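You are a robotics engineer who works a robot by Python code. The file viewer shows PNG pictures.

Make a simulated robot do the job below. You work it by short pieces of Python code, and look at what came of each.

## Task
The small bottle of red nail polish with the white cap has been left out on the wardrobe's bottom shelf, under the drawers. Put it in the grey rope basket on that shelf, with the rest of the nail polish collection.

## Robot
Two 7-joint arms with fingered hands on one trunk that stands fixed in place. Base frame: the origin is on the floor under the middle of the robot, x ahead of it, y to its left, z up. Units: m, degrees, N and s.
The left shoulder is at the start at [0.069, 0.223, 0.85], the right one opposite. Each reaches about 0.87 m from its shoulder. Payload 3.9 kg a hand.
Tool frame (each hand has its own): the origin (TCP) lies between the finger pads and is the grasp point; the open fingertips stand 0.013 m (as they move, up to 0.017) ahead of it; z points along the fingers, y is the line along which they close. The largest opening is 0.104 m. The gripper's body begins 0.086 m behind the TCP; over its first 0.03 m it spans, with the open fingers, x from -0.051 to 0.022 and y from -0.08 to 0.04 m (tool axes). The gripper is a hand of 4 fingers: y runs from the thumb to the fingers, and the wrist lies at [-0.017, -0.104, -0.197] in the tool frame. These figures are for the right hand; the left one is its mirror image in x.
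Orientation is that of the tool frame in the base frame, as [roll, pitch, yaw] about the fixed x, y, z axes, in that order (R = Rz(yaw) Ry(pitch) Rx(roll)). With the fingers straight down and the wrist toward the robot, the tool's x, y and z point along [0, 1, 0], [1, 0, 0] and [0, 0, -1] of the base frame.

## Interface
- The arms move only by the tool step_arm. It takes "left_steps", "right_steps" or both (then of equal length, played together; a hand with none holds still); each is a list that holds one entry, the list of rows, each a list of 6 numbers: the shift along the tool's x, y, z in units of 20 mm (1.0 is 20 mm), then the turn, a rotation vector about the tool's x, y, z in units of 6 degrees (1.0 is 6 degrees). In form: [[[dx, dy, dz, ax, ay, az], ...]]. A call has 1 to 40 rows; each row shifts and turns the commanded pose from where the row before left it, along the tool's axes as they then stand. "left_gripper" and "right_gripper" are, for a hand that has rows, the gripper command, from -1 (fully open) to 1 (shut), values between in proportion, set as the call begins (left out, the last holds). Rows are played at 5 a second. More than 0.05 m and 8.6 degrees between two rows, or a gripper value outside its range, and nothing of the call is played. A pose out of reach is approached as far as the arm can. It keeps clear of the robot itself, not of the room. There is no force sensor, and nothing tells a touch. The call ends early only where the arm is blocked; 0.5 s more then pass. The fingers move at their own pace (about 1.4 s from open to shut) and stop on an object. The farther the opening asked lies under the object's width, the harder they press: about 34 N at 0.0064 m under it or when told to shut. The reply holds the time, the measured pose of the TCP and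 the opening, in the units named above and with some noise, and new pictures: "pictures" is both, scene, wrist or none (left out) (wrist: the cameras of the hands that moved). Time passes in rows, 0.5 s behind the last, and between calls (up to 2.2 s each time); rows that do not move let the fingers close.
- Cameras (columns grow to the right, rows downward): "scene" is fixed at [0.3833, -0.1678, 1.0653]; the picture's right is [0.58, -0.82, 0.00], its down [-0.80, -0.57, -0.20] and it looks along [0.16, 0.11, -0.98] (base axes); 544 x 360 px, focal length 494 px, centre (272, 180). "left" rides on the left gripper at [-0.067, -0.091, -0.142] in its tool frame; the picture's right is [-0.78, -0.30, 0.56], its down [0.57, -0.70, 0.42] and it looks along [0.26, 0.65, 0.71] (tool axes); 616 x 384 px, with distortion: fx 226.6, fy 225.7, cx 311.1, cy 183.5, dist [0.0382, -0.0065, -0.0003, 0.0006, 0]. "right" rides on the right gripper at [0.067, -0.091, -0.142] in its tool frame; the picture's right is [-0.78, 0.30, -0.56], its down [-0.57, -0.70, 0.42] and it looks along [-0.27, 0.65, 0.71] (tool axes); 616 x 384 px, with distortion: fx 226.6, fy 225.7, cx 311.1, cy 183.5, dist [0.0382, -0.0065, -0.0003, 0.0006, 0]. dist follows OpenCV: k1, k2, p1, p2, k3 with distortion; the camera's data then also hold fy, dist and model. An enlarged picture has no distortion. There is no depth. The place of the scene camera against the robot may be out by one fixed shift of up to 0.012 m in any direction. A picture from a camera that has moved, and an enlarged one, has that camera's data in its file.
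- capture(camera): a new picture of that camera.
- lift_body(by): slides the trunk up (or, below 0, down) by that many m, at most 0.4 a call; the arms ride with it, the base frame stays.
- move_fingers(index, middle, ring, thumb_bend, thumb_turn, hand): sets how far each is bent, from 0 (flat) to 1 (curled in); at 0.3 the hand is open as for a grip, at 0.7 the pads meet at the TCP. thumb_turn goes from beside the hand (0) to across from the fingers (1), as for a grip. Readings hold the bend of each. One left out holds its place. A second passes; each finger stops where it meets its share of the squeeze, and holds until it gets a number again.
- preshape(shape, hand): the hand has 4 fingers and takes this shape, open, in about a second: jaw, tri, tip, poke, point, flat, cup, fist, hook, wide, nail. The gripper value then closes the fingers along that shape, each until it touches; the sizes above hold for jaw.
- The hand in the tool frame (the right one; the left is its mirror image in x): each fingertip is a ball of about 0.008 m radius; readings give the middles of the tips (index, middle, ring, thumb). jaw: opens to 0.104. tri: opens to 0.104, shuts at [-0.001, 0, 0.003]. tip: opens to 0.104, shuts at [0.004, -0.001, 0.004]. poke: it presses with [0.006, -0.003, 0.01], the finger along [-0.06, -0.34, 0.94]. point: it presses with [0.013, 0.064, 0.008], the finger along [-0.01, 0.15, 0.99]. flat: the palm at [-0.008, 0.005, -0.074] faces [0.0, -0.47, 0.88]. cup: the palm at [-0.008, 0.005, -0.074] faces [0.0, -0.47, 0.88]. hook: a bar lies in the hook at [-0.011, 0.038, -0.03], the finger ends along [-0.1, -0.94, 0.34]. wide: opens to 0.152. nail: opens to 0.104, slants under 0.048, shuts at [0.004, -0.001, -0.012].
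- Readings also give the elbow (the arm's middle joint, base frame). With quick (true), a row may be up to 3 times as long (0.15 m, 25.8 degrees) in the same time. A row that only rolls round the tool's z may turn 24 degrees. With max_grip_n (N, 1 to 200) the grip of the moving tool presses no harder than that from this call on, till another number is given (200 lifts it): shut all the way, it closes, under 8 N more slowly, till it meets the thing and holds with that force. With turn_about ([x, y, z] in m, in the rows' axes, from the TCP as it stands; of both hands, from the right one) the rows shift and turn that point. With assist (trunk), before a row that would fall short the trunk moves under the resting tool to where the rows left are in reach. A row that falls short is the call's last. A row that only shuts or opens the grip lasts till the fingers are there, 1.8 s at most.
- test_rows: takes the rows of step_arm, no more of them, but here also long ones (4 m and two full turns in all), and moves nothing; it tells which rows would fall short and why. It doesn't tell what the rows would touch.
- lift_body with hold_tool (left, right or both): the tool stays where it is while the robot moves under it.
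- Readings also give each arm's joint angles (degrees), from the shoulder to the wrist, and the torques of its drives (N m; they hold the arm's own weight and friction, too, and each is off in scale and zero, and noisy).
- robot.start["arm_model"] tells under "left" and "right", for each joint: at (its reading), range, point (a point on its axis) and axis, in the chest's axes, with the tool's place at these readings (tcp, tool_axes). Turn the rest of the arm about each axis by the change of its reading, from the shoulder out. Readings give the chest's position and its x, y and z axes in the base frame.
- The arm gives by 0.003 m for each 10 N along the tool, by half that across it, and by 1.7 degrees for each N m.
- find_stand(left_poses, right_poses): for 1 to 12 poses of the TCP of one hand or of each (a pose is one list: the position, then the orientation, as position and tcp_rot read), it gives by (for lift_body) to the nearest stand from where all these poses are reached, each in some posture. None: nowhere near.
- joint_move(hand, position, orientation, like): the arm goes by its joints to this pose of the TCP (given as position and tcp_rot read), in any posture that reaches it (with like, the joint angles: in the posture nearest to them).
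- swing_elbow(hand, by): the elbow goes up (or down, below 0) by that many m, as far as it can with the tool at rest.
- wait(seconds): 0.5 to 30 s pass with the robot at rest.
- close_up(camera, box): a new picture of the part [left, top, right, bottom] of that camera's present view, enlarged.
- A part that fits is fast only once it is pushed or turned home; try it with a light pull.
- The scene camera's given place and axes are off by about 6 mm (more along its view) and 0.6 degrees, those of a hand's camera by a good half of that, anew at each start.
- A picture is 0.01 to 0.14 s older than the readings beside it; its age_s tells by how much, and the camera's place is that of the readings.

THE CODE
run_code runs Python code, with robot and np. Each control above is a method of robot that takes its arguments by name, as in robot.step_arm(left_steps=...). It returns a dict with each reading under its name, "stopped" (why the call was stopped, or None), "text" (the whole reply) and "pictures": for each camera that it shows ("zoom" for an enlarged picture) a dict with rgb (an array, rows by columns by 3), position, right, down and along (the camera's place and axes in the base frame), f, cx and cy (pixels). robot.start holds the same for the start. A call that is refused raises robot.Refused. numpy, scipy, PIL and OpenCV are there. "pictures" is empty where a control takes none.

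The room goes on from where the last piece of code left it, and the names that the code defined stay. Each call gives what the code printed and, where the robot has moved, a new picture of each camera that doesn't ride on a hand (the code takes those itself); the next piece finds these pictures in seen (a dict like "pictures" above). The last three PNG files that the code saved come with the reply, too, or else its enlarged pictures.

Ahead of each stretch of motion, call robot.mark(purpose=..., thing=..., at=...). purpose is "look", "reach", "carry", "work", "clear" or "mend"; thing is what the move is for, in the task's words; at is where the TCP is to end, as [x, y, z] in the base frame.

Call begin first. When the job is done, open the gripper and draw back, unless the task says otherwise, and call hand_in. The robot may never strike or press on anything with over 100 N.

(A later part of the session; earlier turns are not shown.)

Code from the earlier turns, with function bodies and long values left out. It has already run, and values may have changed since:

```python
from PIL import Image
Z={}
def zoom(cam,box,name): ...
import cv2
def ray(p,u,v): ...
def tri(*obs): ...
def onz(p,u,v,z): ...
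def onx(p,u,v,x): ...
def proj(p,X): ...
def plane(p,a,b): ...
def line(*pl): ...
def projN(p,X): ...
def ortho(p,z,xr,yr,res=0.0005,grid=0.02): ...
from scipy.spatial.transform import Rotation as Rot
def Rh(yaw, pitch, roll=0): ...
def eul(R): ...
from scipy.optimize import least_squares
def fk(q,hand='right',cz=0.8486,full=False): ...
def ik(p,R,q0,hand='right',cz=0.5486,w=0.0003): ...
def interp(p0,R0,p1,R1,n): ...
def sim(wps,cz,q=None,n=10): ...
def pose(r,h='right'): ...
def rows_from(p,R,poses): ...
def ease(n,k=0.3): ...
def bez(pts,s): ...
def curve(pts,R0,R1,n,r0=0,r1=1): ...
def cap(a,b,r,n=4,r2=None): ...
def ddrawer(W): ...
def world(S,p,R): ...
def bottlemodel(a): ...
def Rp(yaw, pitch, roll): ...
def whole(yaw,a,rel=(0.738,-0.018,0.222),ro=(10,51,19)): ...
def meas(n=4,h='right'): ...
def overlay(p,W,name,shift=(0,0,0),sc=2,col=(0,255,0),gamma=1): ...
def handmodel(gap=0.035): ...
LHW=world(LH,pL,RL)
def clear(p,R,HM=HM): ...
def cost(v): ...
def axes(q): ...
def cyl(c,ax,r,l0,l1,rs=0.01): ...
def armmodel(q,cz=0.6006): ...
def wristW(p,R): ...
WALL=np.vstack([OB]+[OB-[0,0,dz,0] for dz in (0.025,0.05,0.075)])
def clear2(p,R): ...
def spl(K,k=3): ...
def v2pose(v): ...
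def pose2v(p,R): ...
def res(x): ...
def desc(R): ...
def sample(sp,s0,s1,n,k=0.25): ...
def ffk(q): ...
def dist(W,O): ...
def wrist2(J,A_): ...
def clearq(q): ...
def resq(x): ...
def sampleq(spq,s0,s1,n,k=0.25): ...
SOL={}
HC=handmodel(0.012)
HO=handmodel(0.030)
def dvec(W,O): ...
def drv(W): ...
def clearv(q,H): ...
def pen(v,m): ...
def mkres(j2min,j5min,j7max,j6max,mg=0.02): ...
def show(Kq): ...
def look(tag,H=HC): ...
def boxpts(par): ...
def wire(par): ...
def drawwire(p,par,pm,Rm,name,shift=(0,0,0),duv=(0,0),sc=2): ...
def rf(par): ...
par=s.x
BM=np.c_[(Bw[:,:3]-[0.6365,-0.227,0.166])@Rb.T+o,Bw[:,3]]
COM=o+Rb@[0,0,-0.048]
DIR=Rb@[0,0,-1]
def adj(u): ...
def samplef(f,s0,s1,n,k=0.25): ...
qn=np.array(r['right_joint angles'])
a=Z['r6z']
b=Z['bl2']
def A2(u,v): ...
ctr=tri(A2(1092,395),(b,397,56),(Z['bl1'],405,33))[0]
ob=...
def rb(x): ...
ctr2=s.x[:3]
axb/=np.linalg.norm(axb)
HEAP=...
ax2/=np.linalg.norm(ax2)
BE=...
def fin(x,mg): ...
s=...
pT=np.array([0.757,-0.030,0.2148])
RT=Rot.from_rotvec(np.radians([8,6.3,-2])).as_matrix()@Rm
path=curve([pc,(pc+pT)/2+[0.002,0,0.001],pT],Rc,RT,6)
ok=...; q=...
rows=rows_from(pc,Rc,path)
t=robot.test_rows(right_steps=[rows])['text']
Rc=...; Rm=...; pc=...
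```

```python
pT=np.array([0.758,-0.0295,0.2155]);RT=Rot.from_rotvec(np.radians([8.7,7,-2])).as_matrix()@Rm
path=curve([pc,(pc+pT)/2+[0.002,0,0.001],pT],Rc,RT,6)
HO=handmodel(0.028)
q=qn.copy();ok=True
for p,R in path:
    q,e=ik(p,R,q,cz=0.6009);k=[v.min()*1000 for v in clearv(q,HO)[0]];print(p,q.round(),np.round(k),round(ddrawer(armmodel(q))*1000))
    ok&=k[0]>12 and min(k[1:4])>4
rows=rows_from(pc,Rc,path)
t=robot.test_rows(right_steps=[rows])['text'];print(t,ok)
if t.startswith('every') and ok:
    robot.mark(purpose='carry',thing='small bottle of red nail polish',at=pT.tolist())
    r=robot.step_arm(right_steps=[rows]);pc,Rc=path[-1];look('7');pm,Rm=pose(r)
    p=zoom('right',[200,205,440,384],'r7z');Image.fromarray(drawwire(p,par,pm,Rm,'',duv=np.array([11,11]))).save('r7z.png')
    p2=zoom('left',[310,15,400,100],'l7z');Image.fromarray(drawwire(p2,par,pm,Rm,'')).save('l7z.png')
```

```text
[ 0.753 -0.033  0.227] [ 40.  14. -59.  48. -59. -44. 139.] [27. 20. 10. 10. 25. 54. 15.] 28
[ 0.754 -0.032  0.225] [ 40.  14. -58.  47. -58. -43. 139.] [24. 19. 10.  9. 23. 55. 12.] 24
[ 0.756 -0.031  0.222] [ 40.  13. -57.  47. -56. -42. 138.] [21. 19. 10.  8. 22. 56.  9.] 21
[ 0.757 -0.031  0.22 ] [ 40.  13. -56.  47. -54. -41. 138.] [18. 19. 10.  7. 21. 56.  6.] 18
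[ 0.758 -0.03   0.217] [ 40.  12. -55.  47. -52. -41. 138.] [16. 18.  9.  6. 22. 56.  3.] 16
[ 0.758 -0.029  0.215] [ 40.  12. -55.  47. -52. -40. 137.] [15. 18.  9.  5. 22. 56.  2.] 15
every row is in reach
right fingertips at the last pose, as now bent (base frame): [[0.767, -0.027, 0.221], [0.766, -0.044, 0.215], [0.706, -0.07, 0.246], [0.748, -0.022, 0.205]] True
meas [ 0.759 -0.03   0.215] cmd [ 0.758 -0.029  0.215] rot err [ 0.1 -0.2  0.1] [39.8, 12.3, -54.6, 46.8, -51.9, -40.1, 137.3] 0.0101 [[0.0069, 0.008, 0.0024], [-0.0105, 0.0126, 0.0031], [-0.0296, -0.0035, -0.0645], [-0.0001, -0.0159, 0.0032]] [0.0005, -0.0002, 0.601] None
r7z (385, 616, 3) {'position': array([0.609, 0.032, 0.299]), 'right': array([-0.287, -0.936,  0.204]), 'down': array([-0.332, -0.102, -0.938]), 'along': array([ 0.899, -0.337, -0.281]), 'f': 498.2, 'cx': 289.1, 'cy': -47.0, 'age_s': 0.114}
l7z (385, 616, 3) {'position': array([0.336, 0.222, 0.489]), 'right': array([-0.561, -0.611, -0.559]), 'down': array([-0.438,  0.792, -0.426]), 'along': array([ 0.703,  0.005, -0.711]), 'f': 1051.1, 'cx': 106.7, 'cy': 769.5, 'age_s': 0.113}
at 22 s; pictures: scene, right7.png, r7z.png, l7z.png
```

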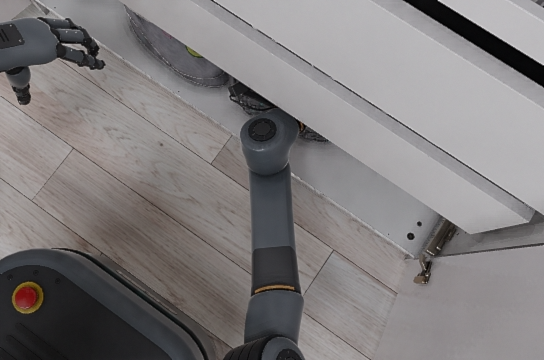

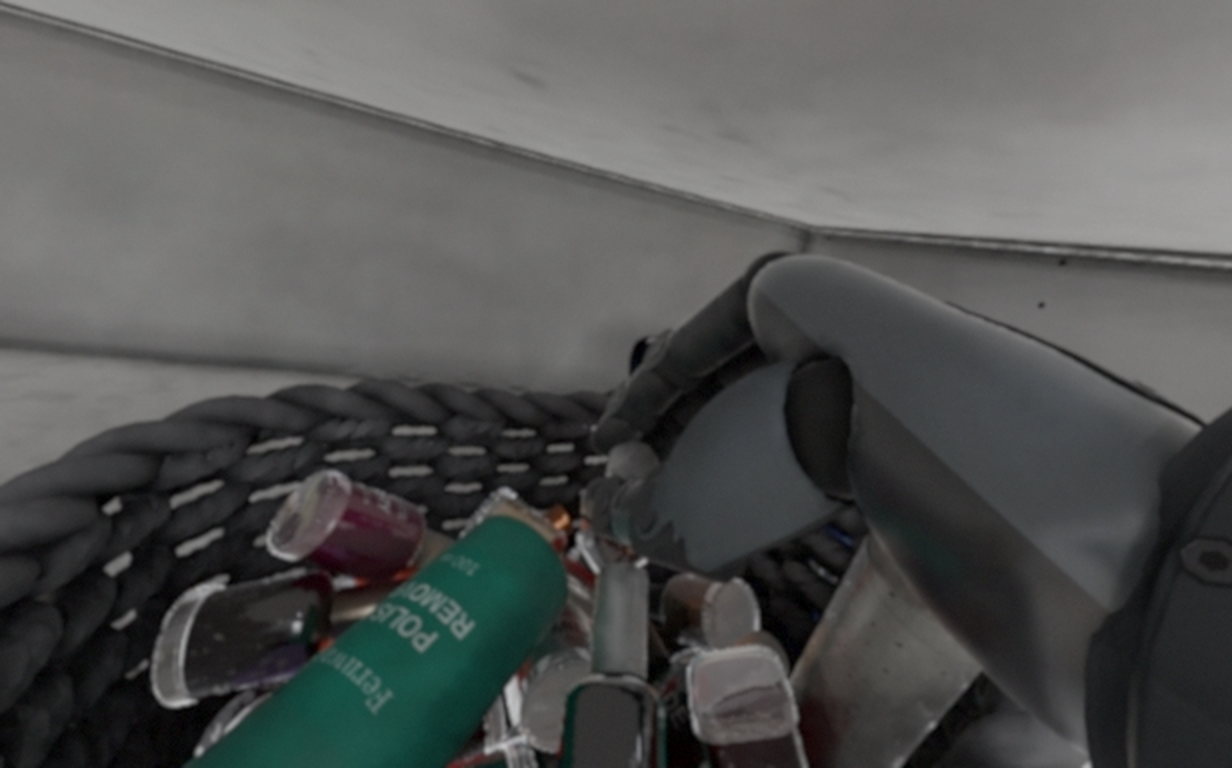

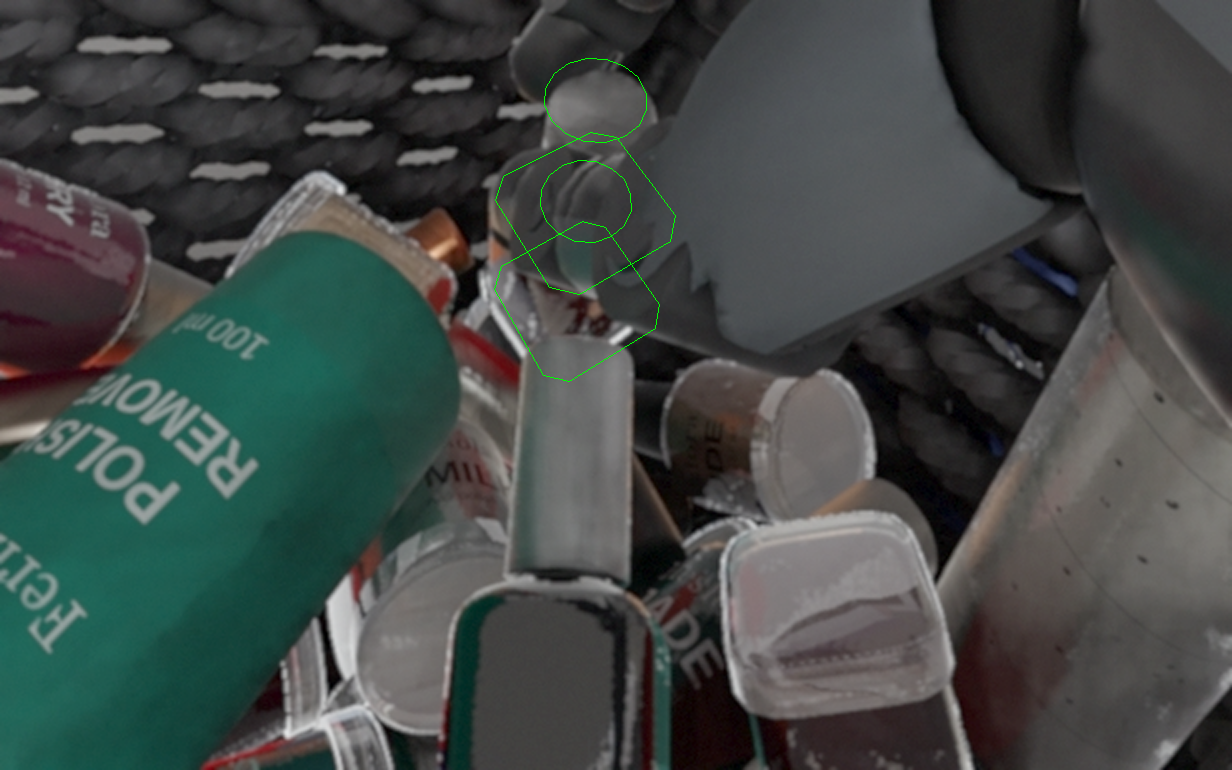

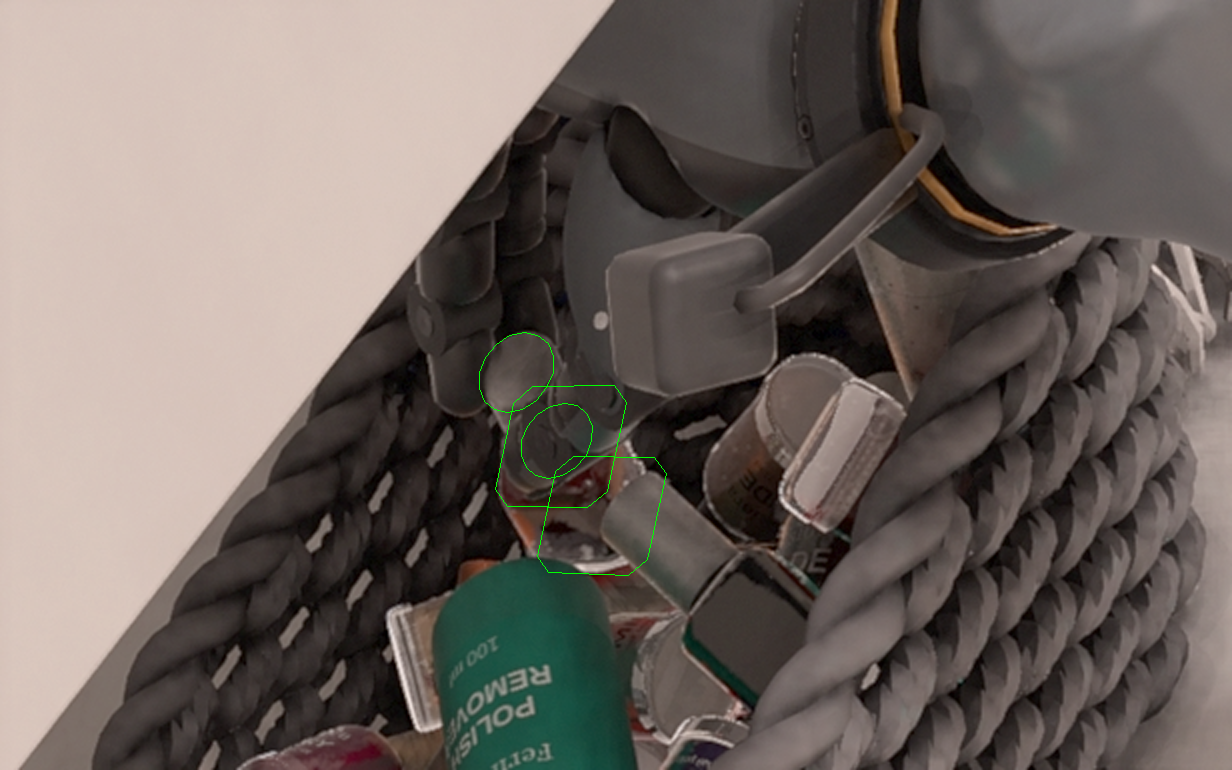

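```python
robot.mark(purpose='clear',thing='small bottle of red nail polish',at=pT.tolist())
r=robot.step_arm(right_steps=[[[0,0,0,0,0,0]]*2],right_gripper=0.42);look('8');pm,Rm=pose(r)
p=zoom('right',[200,205,440,384],'r8z');Image.fromarray((255*(p['rgb']/255.)**0.65).astype('u1')).resize((1232,770),Image.LANCZOS).save('r8z.png')
p=zoom('left',[310,15,400,100],'l8z');Image.fromarray((255*(p['rgb']/255.)**0.65).astype('u1')).resize((1232,770),Image.LANCZOS).save('l8z.png')
```

```text
meas [ 0.758 -0.03   0.215] cmd [ 0.758 -0.029  0.215] rot err [ 0.  -0.1  0.1] [39.8, 12.3, -54.7, 46.9, -51.9, -40.1, 137.3] 0.0315 [[0.0102, 0.023, 0.004], [-0.0104, 0.0226, 0.0033], [-0.0301, -0.0064, -0.0543], [0.0003, -0.0241, 0.0025]] [0.0005, -0.0002, 0.601] None
r8z (385, 616, 3) {'position': array([0.609, 0.032, 0.299]), 'right': array([-0.287, -0.936,  0.205]), 'down': array([-0.331, -0.104, -0.938]), 'along': array([ 0.899, -0.337, -0.28 ]), 'f': 498.2, 'cx': 289.1, 'cy': -47.0, 'age_s': 0.111}
l8z (385, 616, 3) {'position': array([0.336, 0.222, 0.489]), 'right': array([-0.561, -0.611, -0.559]), 'down': array([-0.438,  0.792, -0.426]), 'along': array([ 0.703,  0.005, -0.711]), 'f': 1051.1, 'cx': 106.7, 'cy': 769.5, 'age_s': 0.111}
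at 24 s; pictures: scene, right8.png, r8z.png, l8z.png
```

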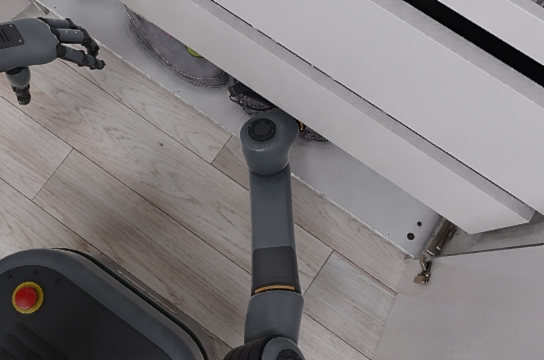

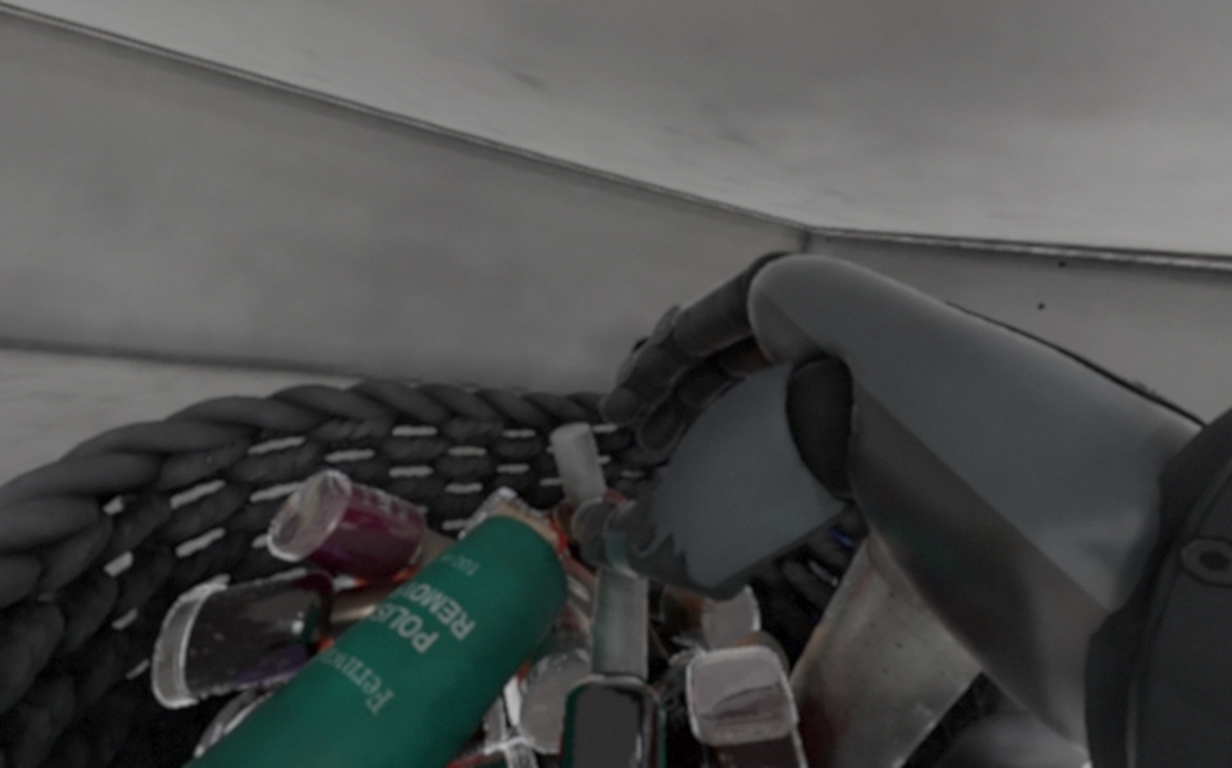

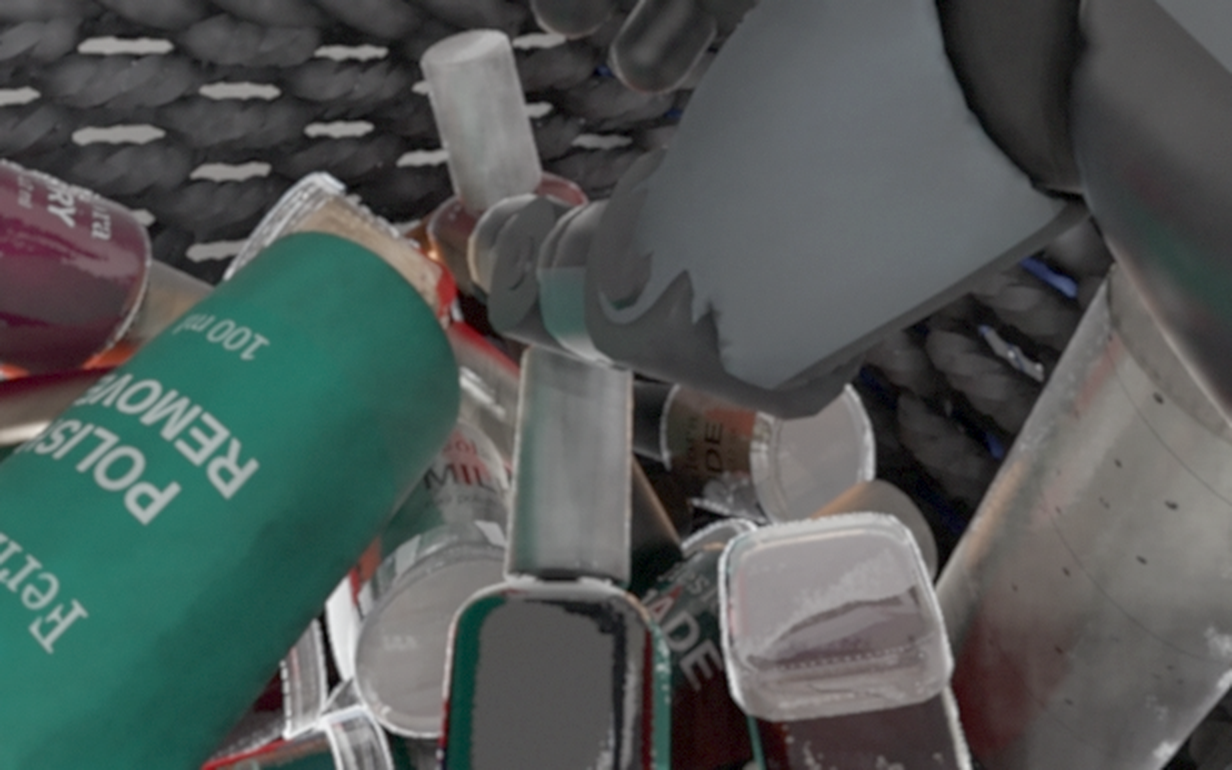

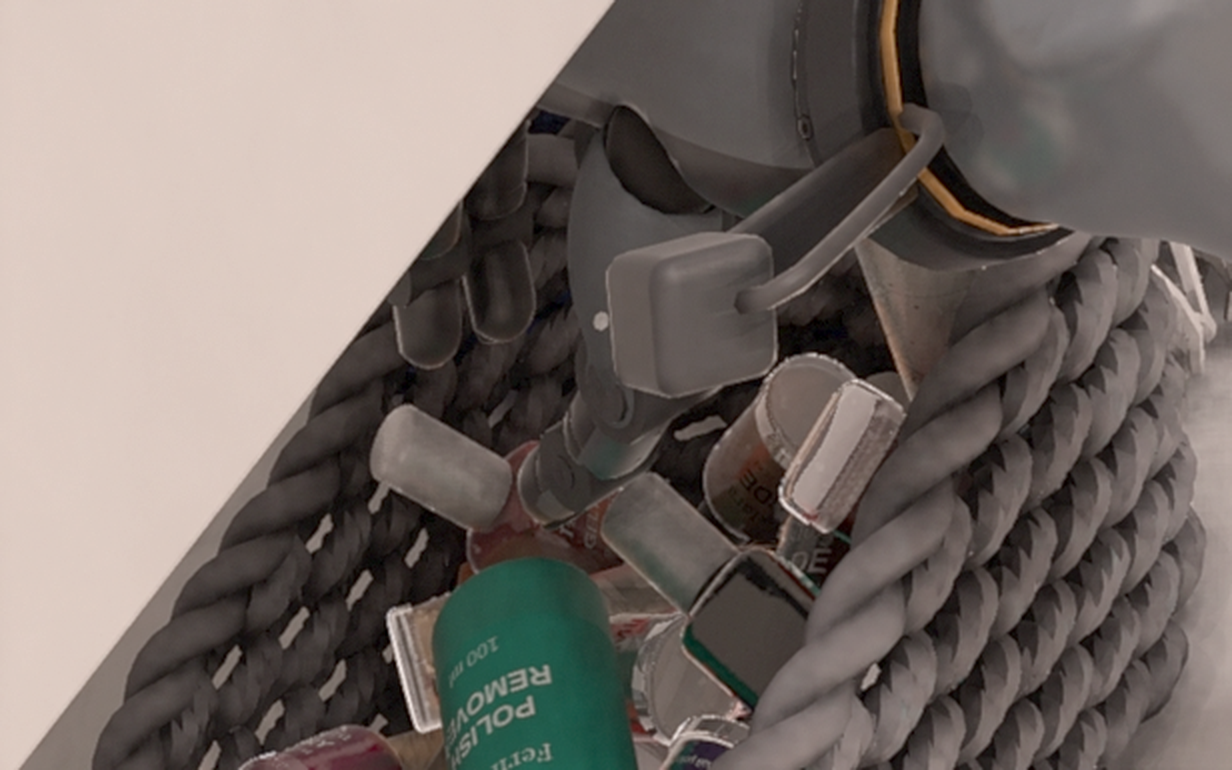

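```python
a8=Z['r8z'];l8=Z['l8z']
ct=tri((a8,(467-8)/2,(50-8)/2),(l8,398/2,440/2));cb=tri((a8,(500-8)/2,(200-8)/2),(l8,485/2,495/2));print(ct,cb)
dd=(cb[0]-ct[0]);dd/=np.linalg.norm(dd)
MB=np.array(cap(ct[0]+0.005*dd,cb[0],0.011,4)+cap(cb[0]+0.014*dd,cb[0]+0.028*dd,0.018,2))
HEAP=np.vstack([HEAP,MB]);HO=handmodel(0.032)
qn=np.array(r['right_joint angles'])
S2=np.linspace(0,1,29)[1:]
Qr=np.array([qn]+[ik(*adj(u),qn,cz=0.6009)[0] for u in (0.95,0.87,0.76,0.66)]+[ik(np.array([0.55,0.0,0.26]),adj(0.6)[1],qn,cz=0.6009)[0]])
k0=[v.min() for v in clearv(qn,HO)[0][:4]];print(k0)
def resr(x):
    Kr=np.vstack([Qr[:1],x.reshape(-1,7)]);sr=spl(Kr);out=[];p,R=ffk(qn)[:2];Ps=[p];Rs=[R]
    for s_,q in zip(S2,sr(S2)):
        k,p,R,J=clearv(q,HO);e=np.clip(s_/0.2,0,1);Ps.append(p);Rs.append(R)
        m=np.array(k0)*(1-e)+e*np.array([0.019,0.017,0.015,0.015])
        out+=[10*pen(v,mm) for v,mm in zip(k[:4],m)]
        out+=[0.002*max(0,q[5]+20),0.002*max(0,q[6]-150),0.002*max(0,-100-q[4]),0.001*(q[1]-15)*0.3]
    out+=[5*(p[0]-0.55),0.5*(p[1]+0.02)]
    out+=list((0.0004*np.diff(Kr,axis=0)).ravel())+list((0.0004*np.diff(Kr,2,axis=0)).ravel())
    out+=list((0.6*np.diff(Ps,axis=0)).ravel())+list((0.15*np.diff(Rs,axis=0)).ravel())
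    return np.array(out)
s=least_squares(resr,Qr[1:].ravel(),max_nfev=60,x_scale=10)
Kr=np.vstack([Qr[:1],s.x.reshape(-1,7)]);sr=spl(Kr)
for u in np.linspace(0,1,17):
    k,p,R,J=clearv(sr(u),HO);print(round(u,2),p,np.round(eul(R)),sr(u).round(),np.array([v.min()*1000 for v in k[:4]]).round(),round(1000*dist(world(HO,p,R),MB)))
path=sampleq(sr,0,1,18);rows=rows_from(pc,Rc,path)
print((np.linalg.norm(np.array(rows)[:,:3],axis=1)*20).round(),(np.linalg.norm(np.array(rows)[:,3:],axis=1)*6).round(1))
print(robot.test_rows(right_steps=[rows])['text'])
```

```text
(array([ 0.793, -0.018,  0.21 ]), [0.0007, 0.0007]) (array([ 0.79 , -0.029,  0.179]), [0.0033, 0.0033])
[np.float64(0.015274482275732587), np.float64(0.018339895609047547), np.float64(0.008608134061407277), np.float64(0.003813582670062439)]
0.0 [ 0.758 -0.031  0.216] [143. -27.  79.] [ 40.  12. -55.  47. -52. -40. 137.] [15. 18.  9.  4.] 12
0.06 [ 0.755 -0.027  0.224] [141. -28.  78.] [ 39.  12. -55.  48. -54. -43. 140.] [17. 22. 11.  9.] 20
0.12 [ 0.751 -0.023  0.231] [139. -29.  78.] [ 39.  12. -55.  49. -56. -45. 142.] [20. 24. 13. 11.] 27
0.19 [ 0.746 -0.019  0.236] [137. -31.  78.] [ 38.  11. -55.  49. -57. -47. 144.] [22. 26. 17. 14.] 32
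0.25 [ 0.74  -0.014  0.24 ] [136. -32.  78.] [ 38.  11. -56.  50. -59. -50. 145.] [22. 28. 21. 17.] 38
0.31 [ 0.731 -0.008  0.243] [134. -33.  77.] [ 37.  10. -56.  51. -60. -53. 147.] [22. 30. 23. 22.] 46
0.38 [ 0.72  -0.002  0.245] [133. -35.  77.] [ 36.  10. -56.  53. -62. -55. 148.] [21. 31. 23. 26.] 56
0.44 [0.706 0.005 0.248] [132. -37.  77.] [ 34.   9. -57.  54. -63. -58. 150.] [21. 24. 26. 30.] 68
0.5 [0.691 0.011 0.25 ] [130. -38.  76.] [ 33.   9. -58.  56. -65. -61. 151.] [20. 19. 32. 36.] 83
0.56 [0.675 0.016 0.252] [129. -39.  76.] [ 31.   8. -58.  58. -66. -65. 151.] [20. 17. 41. 42.] 99
0.62 [0.657 0.019 0.255] [127. -40.  77.] [ 29.   8. -59.  61. -68. -68. 152.] [19. 17. 53. 49.] 117
0.69 [0.638 0.019 0.257] [125. -40.  77.] [ 27.   9. -60.  63. -70. -71. 152.] [18. 17. 67. 59.] 136
0.75 [0.618 0.018 0.26 ] [123. -40.  78.] [ 25.  10. -61.  66. -72. -74. 151.] [21. 20. 79. 71.] 156
0.81 [0.598 0.014 0.262] [121. -39.  78.] [ 22.  11. -63.  70. -74. -76. 150.] [23. 30. 89. 87.] 176
0.88 [0.579 0.008 0.265] [120. -38.  79.] [ 20.  13. -64.  73. -76. -78. 149.] [ 26.  45.  99. 103.] 195
0.94 [ 0.563 -0.001  0.268] [119. -37.  79.] [ 18.  15. -64.  77. -77. -80. 147.] [ 33.  60. 108. 119.] 211
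1.0 [ 0.55  -0.011  0.271] [119. -36.  79.] [ 16.  18. -65.  81. -77. -80. 145.] [ 41.  74. 116. 134.] 225
[ 4.  6.  9. 13. 15. 16. 16. 17. 17. 17. 17. 17. 17. 18. 16. 13.  9.  5.] [1.  1.8 2.6 3.2 3.  2.6 2.3 2.1 1.9 1.7 1.6 1.6 1.6 1.5 1.3 0.9 0.6 0.4]
every row is in reach
right fingertips at the last pose, as now bent (base frame): [[0.563, -0.017, 0.291], [0.56, -0.033, 0.279], [0.493, -0.037, 0.269], [0.543, 0.003, 0.252]]
at 24 s; pictures: scene
```

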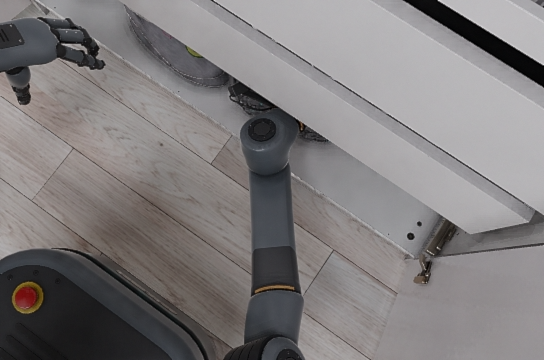

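```python
pE=np.array([0.505,-0.055,0.30])
p1=sampleq(sr,0,0.95,17);RE=p1[-1][1]
p2=curve([p1[-1][0],p1[-1][0]+[-0.035,-0.02,0.008],pE],RE,RE,6)
t=robot.test_rows(right_steps=[rows_from(pc,Rc,p1+p2)])['text'];print(t)
HF=handmodel(0.104)
print([(round(ddrawer(world(HF,p,R))*1000),round(dist(world(HF,p,R),WALL)*1000),round(dist(world(HF,p,R),LHW)*1000)) for p,R in p2])
if t.startswith('every'):
    robot.mark(purpose='clear',thing='small bottle of red nail polish',at=pE.tolist())
    r=robot.step_arm(right_steps=[rows_from(pc,Rc,p1)]);pc,Rc=p1[-1];print(r['right_position'],r['stopped'])
    if r['stopped'] is None and np.linalg.norm(np.array(r['right_position'])-pc)<0.005:
        r=robot.step_arm(right_steps=[rows_from(pc,Rc,p2)],right_gripper=-1);pc,Rc=p2[-1]
    look('9')
    p=zoom('left',[290,10,430,125],'bl9')
    g_=lambda p:cv2.resize((255*(p['rgb']/255.)**0.65).astype('u1'),None,fx=2,fy=2,interpolation=cv2.INTER_CUBIC)
    Image.fromarray(np.hstack([g_(Z['bl2'])[:,170:1030],g_(p)[:,170:1030]])).save('cmp.png')
```

```text
every row is in reach
right fingertips at the last pose, as now bent (base frame): [[0.518, -0.061, 0.319], [0.515, -0.077, 0.307], [0.448, -0.081, 0.297], [0.498, -0.04, 0.281]]
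[(25, 70, 145), (28, 84, 158), (33, 99, 173), (40, 112, 187), (48, 125, 201), (51, 131, 208)]
[0.56, -0.0018, 0.2655] None
meas [ 0.505 -0.058  0.299] cmd [ 0.505 -0.055  0.3  ] rot err [ 0.2 -0.3  0.3] [29.1, 35.2, -85.3, 99.5, -60.7, -98.9, 148.4] 0.0955 [[0.0118, 0.0574, 0.0029], [-0.0108, 0.0601, 0.0039], [-0.0301, -0.0064, -0.0543], [0.0, -0.0598, 0.0009]] [0.0005, -0.0002, 0.6004] None
bl9 (385, 616, 3) {'position': array([0.336, 0.222, 0.489]), 'right': array([-0.561, -0.611, -0.559]), 'down': array([-0.438,  0.792, -0.426]), 'along': array([ 0.703,  0.005, -0.711]), 'f': 773.4, 'cx': 143.5, 'cy': 582.6, 'age_s': 0.091}
at 32 s; pictures: scene, right9.png, bl9.png, cmp.png
```

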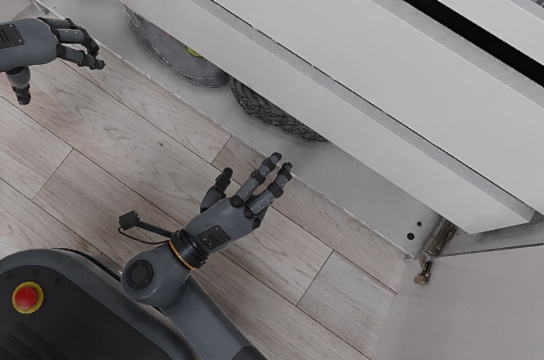

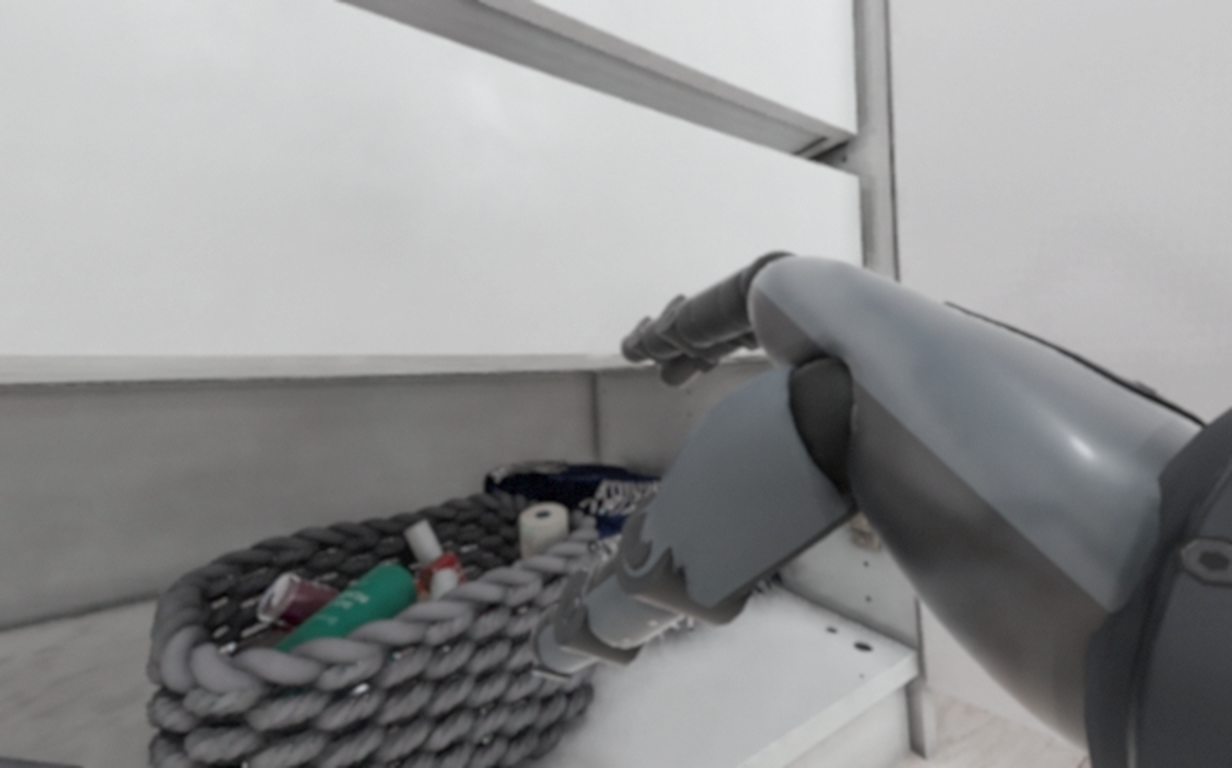

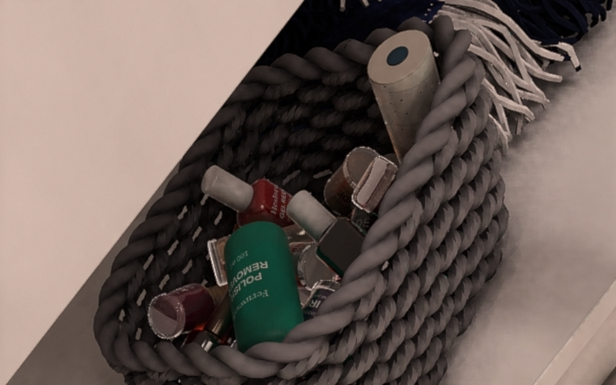

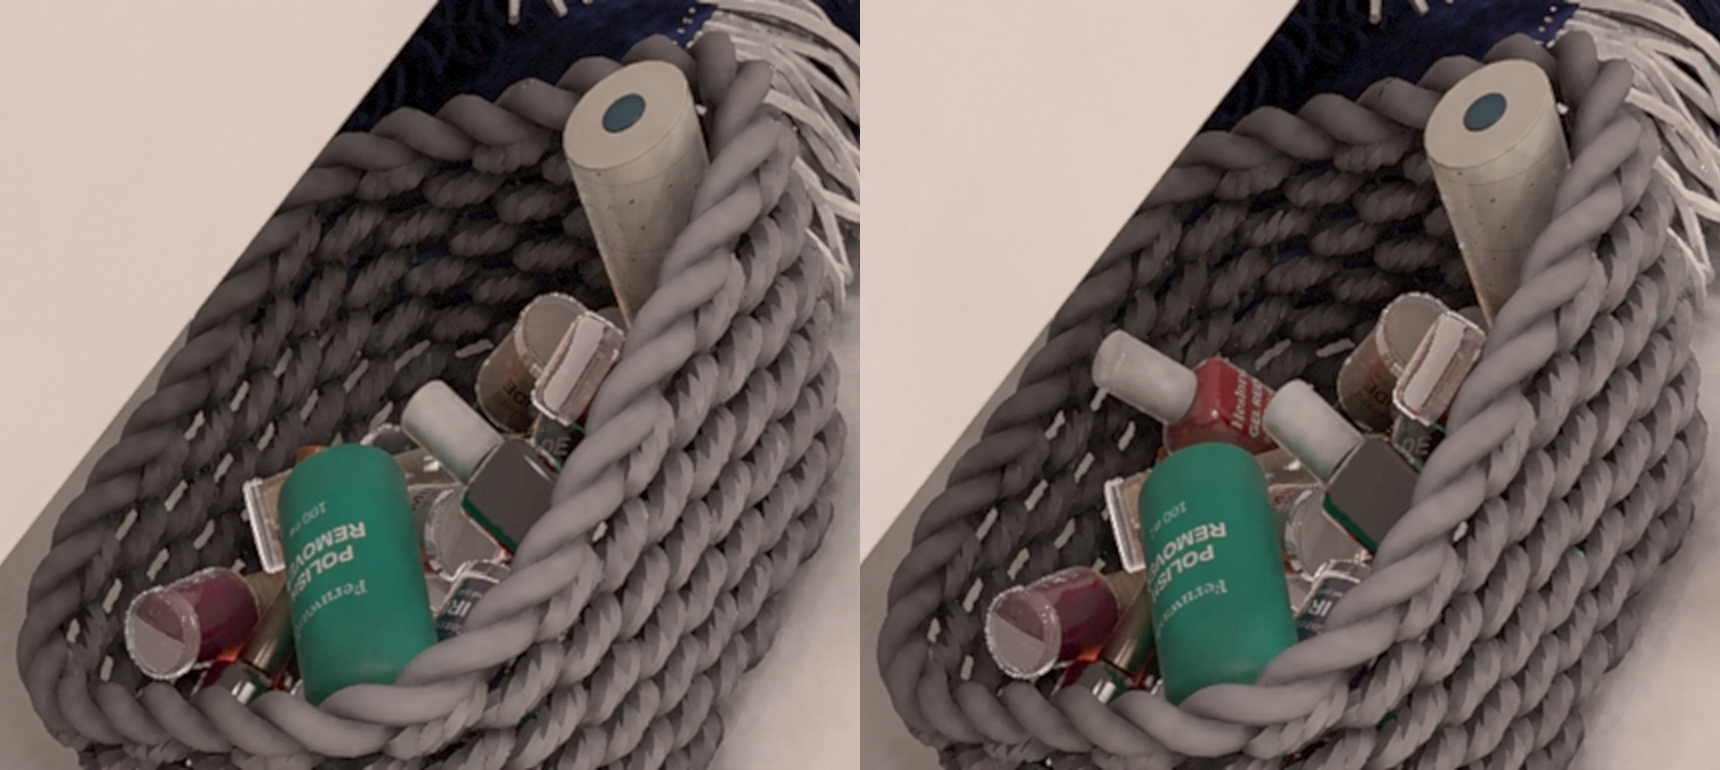

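Request:
hand_in()

```text
Handed in.
```

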